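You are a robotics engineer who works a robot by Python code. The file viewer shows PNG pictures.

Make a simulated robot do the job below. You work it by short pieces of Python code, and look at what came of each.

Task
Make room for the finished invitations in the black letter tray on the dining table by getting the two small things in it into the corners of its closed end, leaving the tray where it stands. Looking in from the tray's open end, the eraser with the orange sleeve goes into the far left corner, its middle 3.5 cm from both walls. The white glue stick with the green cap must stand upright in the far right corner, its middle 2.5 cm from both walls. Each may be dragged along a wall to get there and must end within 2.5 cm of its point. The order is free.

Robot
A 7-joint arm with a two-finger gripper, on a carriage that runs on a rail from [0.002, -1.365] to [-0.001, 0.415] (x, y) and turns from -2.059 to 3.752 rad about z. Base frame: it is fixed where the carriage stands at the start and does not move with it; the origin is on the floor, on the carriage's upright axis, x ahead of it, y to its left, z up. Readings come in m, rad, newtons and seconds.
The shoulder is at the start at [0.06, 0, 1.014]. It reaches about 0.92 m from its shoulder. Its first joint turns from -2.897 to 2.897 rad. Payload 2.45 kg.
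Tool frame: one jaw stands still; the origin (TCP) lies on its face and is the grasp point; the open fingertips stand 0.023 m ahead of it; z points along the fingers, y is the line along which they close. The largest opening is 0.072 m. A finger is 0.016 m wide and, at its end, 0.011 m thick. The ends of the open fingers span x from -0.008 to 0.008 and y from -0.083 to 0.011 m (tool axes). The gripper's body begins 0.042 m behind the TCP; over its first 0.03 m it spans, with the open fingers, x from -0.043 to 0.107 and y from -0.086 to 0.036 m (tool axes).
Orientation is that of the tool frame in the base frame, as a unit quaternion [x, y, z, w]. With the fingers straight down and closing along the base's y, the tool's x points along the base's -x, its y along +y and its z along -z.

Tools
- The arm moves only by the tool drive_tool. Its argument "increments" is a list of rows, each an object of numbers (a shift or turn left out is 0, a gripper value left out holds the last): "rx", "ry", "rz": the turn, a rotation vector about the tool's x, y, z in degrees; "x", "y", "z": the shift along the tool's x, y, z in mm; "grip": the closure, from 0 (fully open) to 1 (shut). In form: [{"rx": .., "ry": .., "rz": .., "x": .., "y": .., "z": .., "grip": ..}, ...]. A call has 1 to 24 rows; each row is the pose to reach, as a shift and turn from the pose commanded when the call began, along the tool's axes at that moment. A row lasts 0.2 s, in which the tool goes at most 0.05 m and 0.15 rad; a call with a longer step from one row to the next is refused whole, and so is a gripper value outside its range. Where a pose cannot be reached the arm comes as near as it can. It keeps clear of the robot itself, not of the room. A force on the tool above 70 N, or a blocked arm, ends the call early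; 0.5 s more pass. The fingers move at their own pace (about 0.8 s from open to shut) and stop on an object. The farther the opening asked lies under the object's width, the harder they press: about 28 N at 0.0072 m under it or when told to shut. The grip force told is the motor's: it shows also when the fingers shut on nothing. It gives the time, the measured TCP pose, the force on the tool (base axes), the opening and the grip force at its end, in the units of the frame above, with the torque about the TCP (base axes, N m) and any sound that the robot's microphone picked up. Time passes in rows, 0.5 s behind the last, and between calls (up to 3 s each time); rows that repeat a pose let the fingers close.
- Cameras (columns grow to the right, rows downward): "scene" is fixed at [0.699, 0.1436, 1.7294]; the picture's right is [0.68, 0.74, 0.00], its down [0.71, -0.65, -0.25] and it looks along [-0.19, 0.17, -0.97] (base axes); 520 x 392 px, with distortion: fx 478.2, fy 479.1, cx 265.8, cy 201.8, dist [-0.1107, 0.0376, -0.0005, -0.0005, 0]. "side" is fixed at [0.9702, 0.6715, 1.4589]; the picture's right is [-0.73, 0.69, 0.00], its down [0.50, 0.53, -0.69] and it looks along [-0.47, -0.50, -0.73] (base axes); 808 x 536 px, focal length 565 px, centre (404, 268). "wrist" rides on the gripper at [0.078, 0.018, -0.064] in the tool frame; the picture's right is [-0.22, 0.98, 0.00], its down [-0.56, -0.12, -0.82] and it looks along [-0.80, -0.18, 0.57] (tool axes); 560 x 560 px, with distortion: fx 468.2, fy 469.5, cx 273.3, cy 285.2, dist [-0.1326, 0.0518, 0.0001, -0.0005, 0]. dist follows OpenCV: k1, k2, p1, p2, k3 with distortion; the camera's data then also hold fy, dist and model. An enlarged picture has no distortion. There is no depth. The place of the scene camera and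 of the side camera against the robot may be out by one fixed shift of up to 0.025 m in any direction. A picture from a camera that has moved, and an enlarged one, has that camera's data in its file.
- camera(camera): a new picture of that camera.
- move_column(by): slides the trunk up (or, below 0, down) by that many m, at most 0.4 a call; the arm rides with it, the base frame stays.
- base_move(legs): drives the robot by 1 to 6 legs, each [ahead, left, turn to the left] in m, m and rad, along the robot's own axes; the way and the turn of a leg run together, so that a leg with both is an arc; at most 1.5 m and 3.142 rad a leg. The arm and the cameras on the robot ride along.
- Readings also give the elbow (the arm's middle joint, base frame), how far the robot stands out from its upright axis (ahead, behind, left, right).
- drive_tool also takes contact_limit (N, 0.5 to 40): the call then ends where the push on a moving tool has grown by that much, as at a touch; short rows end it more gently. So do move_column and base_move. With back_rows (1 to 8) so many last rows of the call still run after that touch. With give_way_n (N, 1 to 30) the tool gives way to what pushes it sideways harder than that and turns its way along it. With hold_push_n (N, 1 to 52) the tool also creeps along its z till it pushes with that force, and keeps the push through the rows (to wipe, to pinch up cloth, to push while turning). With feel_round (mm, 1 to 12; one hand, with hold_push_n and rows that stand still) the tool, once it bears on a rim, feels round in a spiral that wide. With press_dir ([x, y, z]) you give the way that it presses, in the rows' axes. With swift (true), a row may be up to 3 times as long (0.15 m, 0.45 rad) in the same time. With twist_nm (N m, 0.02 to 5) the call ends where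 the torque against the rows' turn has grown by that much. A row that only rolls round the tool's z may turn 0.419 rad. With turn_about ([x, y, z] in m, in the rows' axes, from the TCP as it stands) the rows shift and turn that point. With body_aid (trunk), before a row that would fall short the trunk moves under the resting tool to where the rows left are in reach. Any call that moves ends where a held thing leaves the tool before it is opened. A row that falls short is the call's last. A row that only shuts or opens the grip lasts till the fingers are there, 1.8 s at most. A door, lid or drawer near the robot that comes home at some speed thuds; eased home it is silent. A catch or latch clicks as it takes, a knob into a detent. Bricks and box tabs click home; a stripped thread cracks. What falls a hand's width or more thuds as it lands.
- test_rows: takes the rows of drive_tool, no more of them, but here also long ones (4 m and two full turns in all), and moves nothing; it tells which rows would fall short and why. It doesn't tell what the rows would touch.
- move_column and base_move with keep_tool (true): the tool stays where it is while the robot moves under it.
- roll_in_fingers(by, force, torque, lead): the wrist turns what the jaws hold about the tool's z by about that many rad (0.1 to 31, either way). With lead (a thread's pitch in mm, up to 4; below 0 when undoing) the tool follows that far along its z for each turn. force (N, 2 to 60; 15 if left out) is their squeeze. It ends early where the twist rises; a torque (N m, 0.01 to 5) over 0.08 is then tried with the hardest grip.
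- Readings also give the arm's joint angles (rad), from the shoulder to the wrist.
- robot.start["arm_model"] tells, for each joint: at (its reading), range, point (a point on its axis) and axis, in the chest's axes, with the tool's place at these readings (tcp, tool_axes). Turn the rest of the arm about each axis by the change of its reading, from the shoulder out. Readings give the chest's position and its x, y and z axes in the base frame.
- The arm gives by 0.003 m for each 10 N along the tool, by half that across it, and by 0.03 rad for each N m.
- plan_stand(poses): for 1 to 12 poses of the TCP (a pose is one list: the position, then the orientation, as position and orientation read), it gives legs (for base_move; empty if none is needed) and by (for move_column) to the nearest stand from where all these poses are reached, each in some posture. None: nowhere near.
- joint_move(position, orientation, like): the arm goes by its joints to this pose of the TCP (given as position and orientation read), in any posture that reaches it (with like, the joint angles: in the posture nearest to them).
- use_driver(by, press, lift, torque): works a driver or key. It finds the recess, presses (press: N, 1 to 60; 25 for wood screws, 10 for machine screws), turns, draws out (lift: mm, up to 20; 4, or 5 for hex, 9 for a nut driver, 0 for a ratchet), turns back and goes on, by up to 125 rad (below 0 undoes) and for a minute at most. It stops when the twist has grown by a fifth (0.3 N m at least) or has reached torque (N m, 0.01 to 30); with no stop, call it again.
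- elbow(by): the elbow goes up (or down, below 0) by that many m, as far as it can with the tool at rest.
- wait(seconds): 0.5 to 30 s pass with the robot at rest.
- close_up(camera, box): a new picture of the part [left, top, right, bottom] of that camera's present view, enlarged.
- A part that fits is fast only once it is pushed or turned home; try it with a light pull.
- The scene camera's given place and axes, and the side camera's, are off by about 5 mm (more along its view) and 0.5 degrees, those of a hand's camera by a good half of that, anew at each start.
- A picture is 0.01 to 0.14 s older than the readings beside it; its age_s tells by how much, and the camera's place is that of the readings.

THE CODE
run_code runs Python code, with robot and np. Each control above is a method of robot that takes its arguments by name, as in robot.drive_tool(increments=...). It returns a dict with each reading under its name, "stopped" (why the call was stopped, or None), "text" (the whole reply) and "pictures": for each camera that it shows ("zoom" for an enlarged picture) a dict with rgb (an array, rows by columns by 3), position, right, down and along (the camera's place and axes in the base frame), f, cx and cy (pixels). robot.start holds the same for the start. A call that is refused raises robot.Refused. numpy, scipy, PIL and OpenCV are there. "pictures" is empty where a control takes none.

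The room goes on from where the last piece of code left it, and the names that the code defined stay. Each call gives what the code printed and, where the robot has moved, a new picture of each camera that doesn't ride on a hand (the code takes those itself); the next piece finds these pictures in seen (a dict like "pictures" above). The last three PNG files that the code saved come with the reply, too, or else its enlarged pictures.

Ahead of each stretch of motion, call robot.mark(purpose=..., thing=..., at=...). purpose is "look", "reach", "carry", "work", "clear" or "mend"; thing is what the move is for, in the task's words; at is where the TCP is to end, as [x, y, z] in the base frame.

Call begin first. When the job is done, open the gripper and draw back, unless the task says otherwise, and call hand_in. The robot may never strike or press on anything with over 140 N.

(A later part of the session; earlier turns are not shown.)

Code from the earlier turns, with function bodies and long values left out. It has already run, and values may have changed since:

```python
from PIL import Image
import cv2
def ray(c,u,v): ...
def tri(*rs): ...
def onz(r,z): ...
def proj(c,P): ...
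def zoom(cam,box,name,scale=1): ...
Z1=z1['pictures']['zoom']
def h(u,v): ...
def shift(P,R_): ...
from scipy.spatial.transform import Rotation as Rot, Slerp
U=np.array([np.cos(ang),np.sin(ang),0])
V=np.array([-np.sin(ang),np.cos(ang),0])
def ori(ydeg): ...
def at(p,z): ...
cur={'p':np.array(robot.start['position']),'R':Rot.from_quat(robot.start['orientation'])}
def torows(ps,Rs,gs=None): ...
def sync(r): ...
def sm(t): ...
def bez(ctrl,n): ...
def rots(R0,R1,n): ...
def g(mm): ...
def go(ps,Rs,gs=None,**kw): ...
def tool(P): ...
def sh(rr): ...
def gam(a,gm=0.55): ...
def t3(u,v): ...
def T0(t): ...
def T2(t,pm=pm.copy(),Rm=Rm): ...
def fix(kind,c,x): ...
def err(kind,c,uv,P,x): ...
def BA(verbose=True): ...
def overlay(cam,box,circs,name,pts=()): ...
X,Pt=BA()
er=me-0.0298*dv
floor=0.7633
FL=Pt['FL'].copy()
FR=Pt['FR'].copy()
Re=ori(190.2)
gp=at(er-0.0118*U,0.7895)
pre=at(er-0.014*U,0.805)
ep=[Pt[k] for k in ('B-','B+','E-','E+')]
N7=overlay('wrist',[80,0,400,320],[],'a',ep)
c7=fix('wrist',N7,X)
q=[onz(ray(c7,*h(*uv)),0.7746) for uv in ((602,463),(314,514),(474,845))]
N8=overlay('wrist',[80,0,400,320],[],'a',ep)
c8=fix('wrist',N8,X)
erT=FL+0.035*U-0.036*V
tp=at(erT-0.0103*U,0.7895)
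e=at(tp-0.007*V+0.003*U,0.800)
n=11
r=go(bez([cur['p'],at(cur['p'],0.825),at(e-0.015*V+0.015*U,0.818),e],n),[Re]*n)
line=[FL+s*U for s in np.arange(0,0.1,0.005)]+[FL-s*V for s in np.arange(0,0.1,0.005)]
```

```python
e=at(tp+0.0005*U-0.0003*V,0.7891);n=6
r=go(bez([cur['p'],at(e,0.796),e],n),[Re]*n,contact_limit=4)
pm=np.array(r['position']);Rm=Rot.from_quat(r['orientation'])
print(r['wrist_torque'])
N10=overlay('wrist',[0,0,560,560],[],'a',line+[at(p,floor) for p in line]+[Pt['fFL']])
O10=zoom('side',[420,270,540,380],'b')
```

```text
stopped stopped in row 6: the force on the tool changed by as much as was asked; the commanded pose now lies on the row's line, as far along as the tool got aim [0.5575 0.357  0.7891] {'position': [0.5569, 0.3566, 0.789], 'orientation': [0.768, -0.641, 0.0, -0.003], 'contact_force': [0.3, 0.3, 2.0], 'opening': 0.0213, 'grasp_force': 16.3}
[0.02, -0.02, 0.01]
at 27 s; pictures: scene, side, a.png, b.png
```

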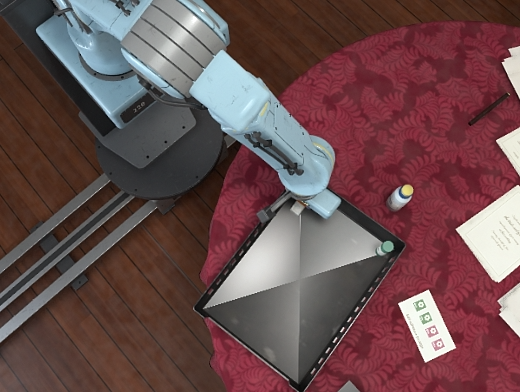

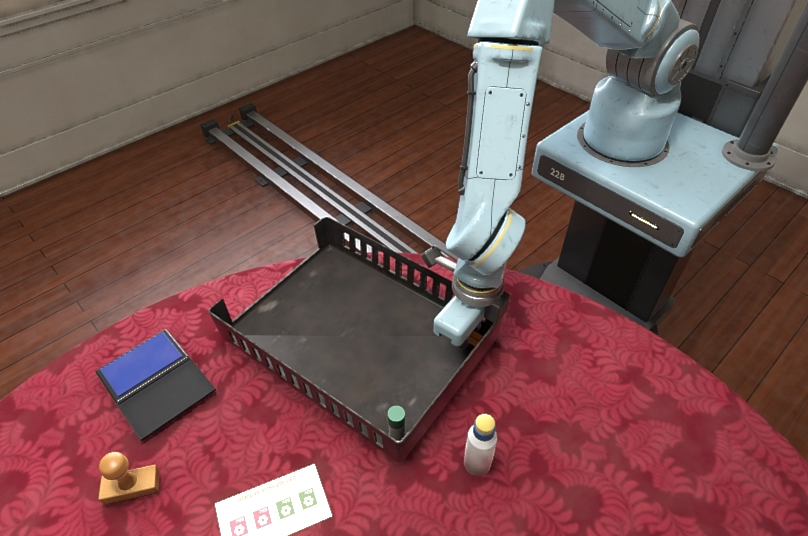

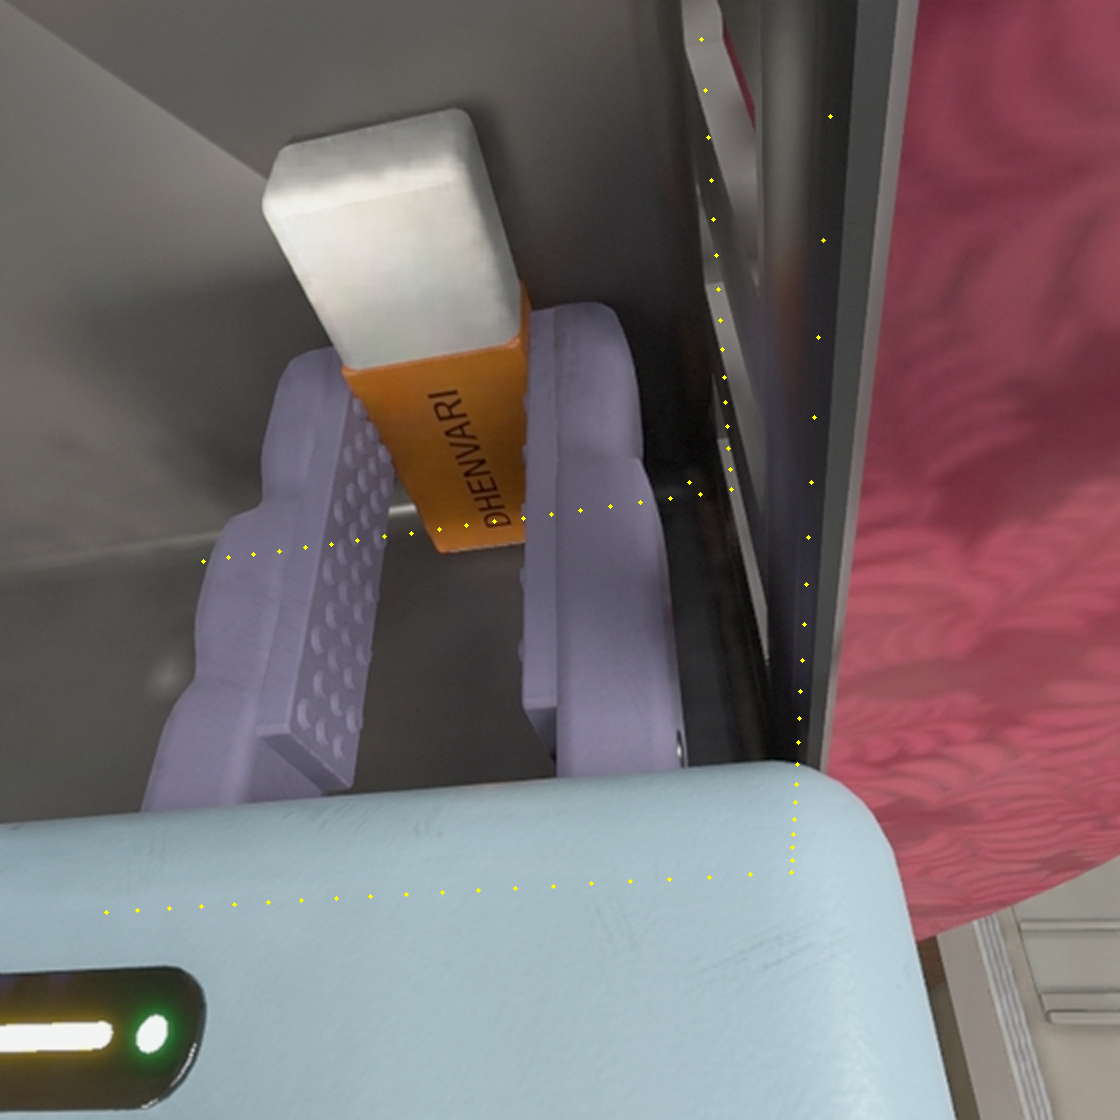

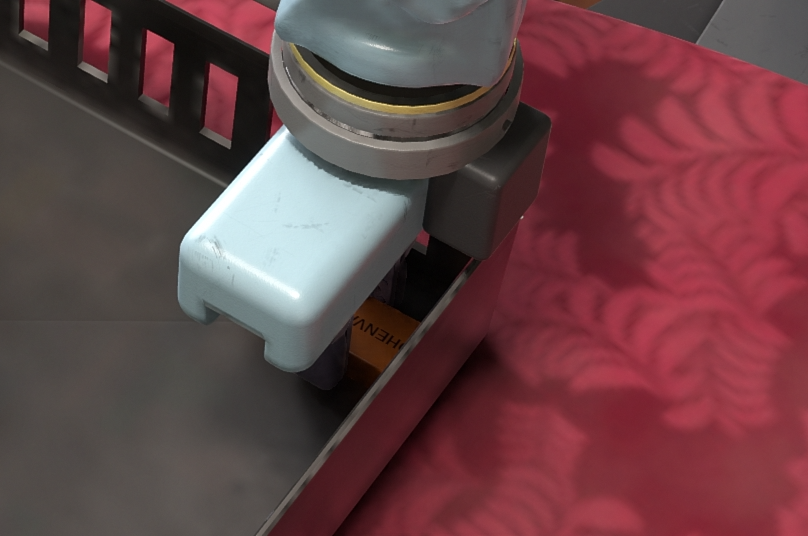

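```python
p=cur['p'].copy();Rc=cur['R'];q=p-0.0015*U
end=np.array([0.485,0.352,0.975])
robot.mark(purpose='clear',thing='eraser with the orange sleeve',at=[float(x) for x in end])
ps=[p,at(q,p[2]+0.002),at(q,0.800),at(q,0.817),at(q,0.842),at(q,0.872)]
for t in (0.2,0.42,0.63,0.81,0.94,1.0):
    ps.append((1-t)**2*at(q,0.872)+2*t*(1-t)*at(q,0.95)+t*t*end)
r=go(ps,[Rc]*len(ps),[g(40)]*5+[0]*(len(ps)-5))
F2=zoom('scene',[275,160,415,280],'a',2)
Z4=robot.close_up(camera='side',box=[190,190,530,480])['pictures']['zoom']
d=np.abs(cv2.GaussianBlur(Z4['rgb'],(5,5),0).astype(int)-cv2.GaussianBlur(Z1['rgb'],(5,5),0).astype(int)).max(2)
Image.fromarray(np.vstack([Z4['rgb'],np.repeat(np.clip(d*4,0,255).astype(np.uint8)[...,None],3,2)])).save('b.png')
```

```text
stopped None aim [0.485 0.352 0.975] {'position': [0.4854, 0.3533, 0.9768], 'orientation': [0.768, -0.641, 0.0, 0.002], 'contact_force': [0.6, 0.2, 0.6], 'opening': 0.0717, 'grasp_force': 0.1}
at 30 s; pictures: scene, side, a.png, b.png
```

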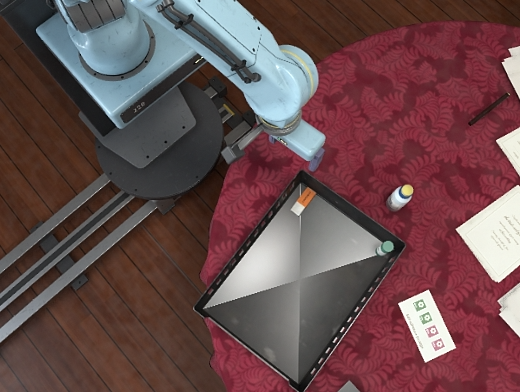

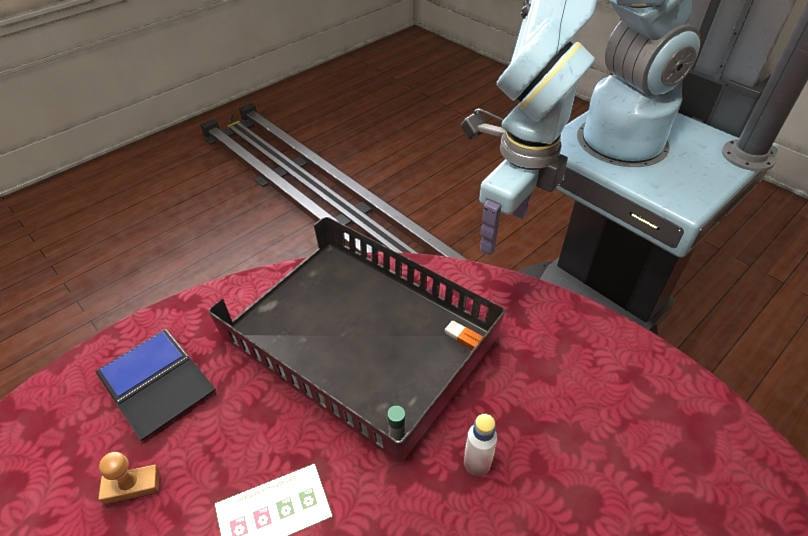

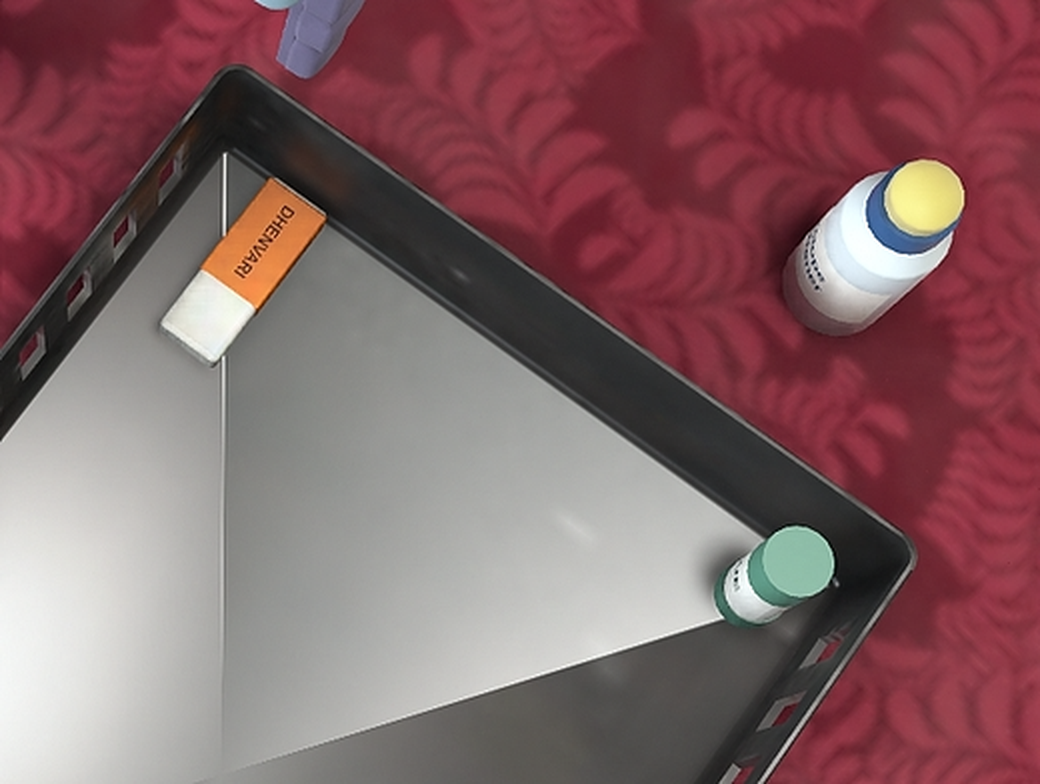

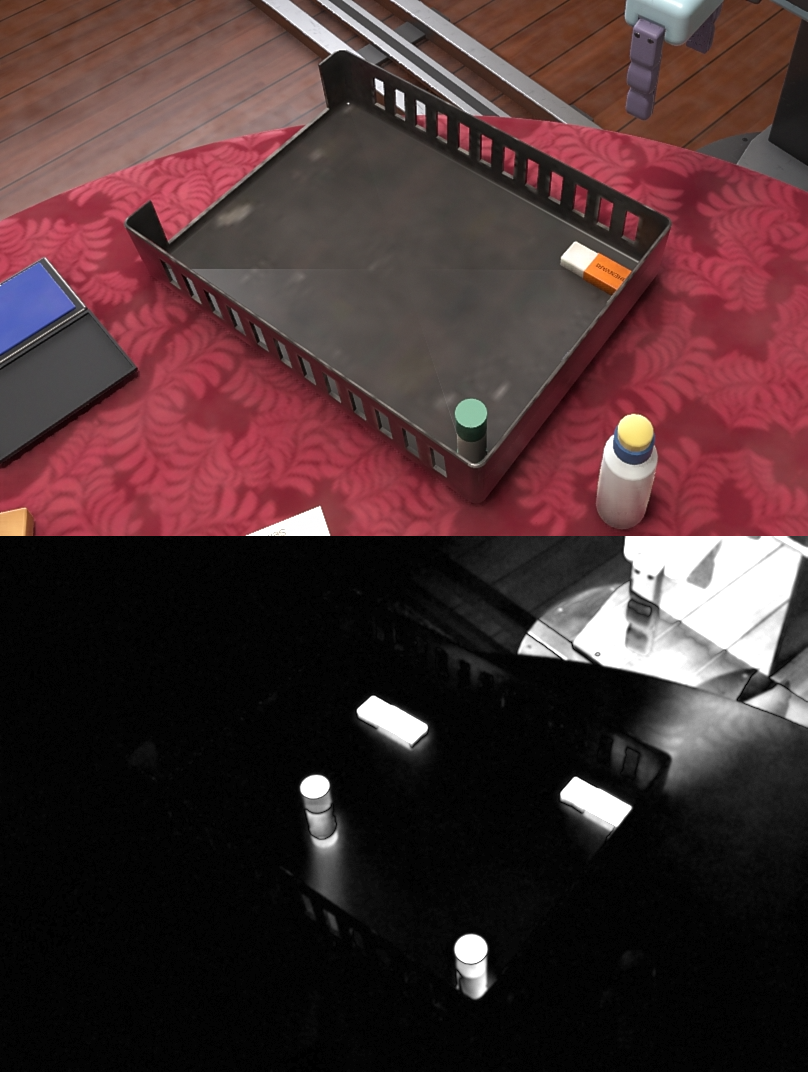

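```python
cf=fix('scene',F2,X);cz=fix('side',Z4,X)
ec=np.mean([onz(ray(cf,*h(*p)),0.7746) for p in ((272,177),(327,215),(161,324),(214,364))],0)
gt=tri(ray(cf,*h(798,562)),ray(cz,471,413))
print('eraser: left wall, far wall',(ec-FL)@U,(FL-ec)@V)
print('glue: right wall, far wall',(FR-gt[0])@U,(FR-gt[0])@V,'top z',gt[0][2],'was',Pt['glue'][2])
```

```text
eraser: left wall, far wall 0.03605280607850584 0.03758512925516291
glue: right wall, far wall 0.02640976362518007 0.023880305673256996 top z 0.8279353122526552 was 0.8277430841523133
at 30 s; pictures: none, as the robot has not moved
```

Request:
hand_in()

```text
Handed in.
```

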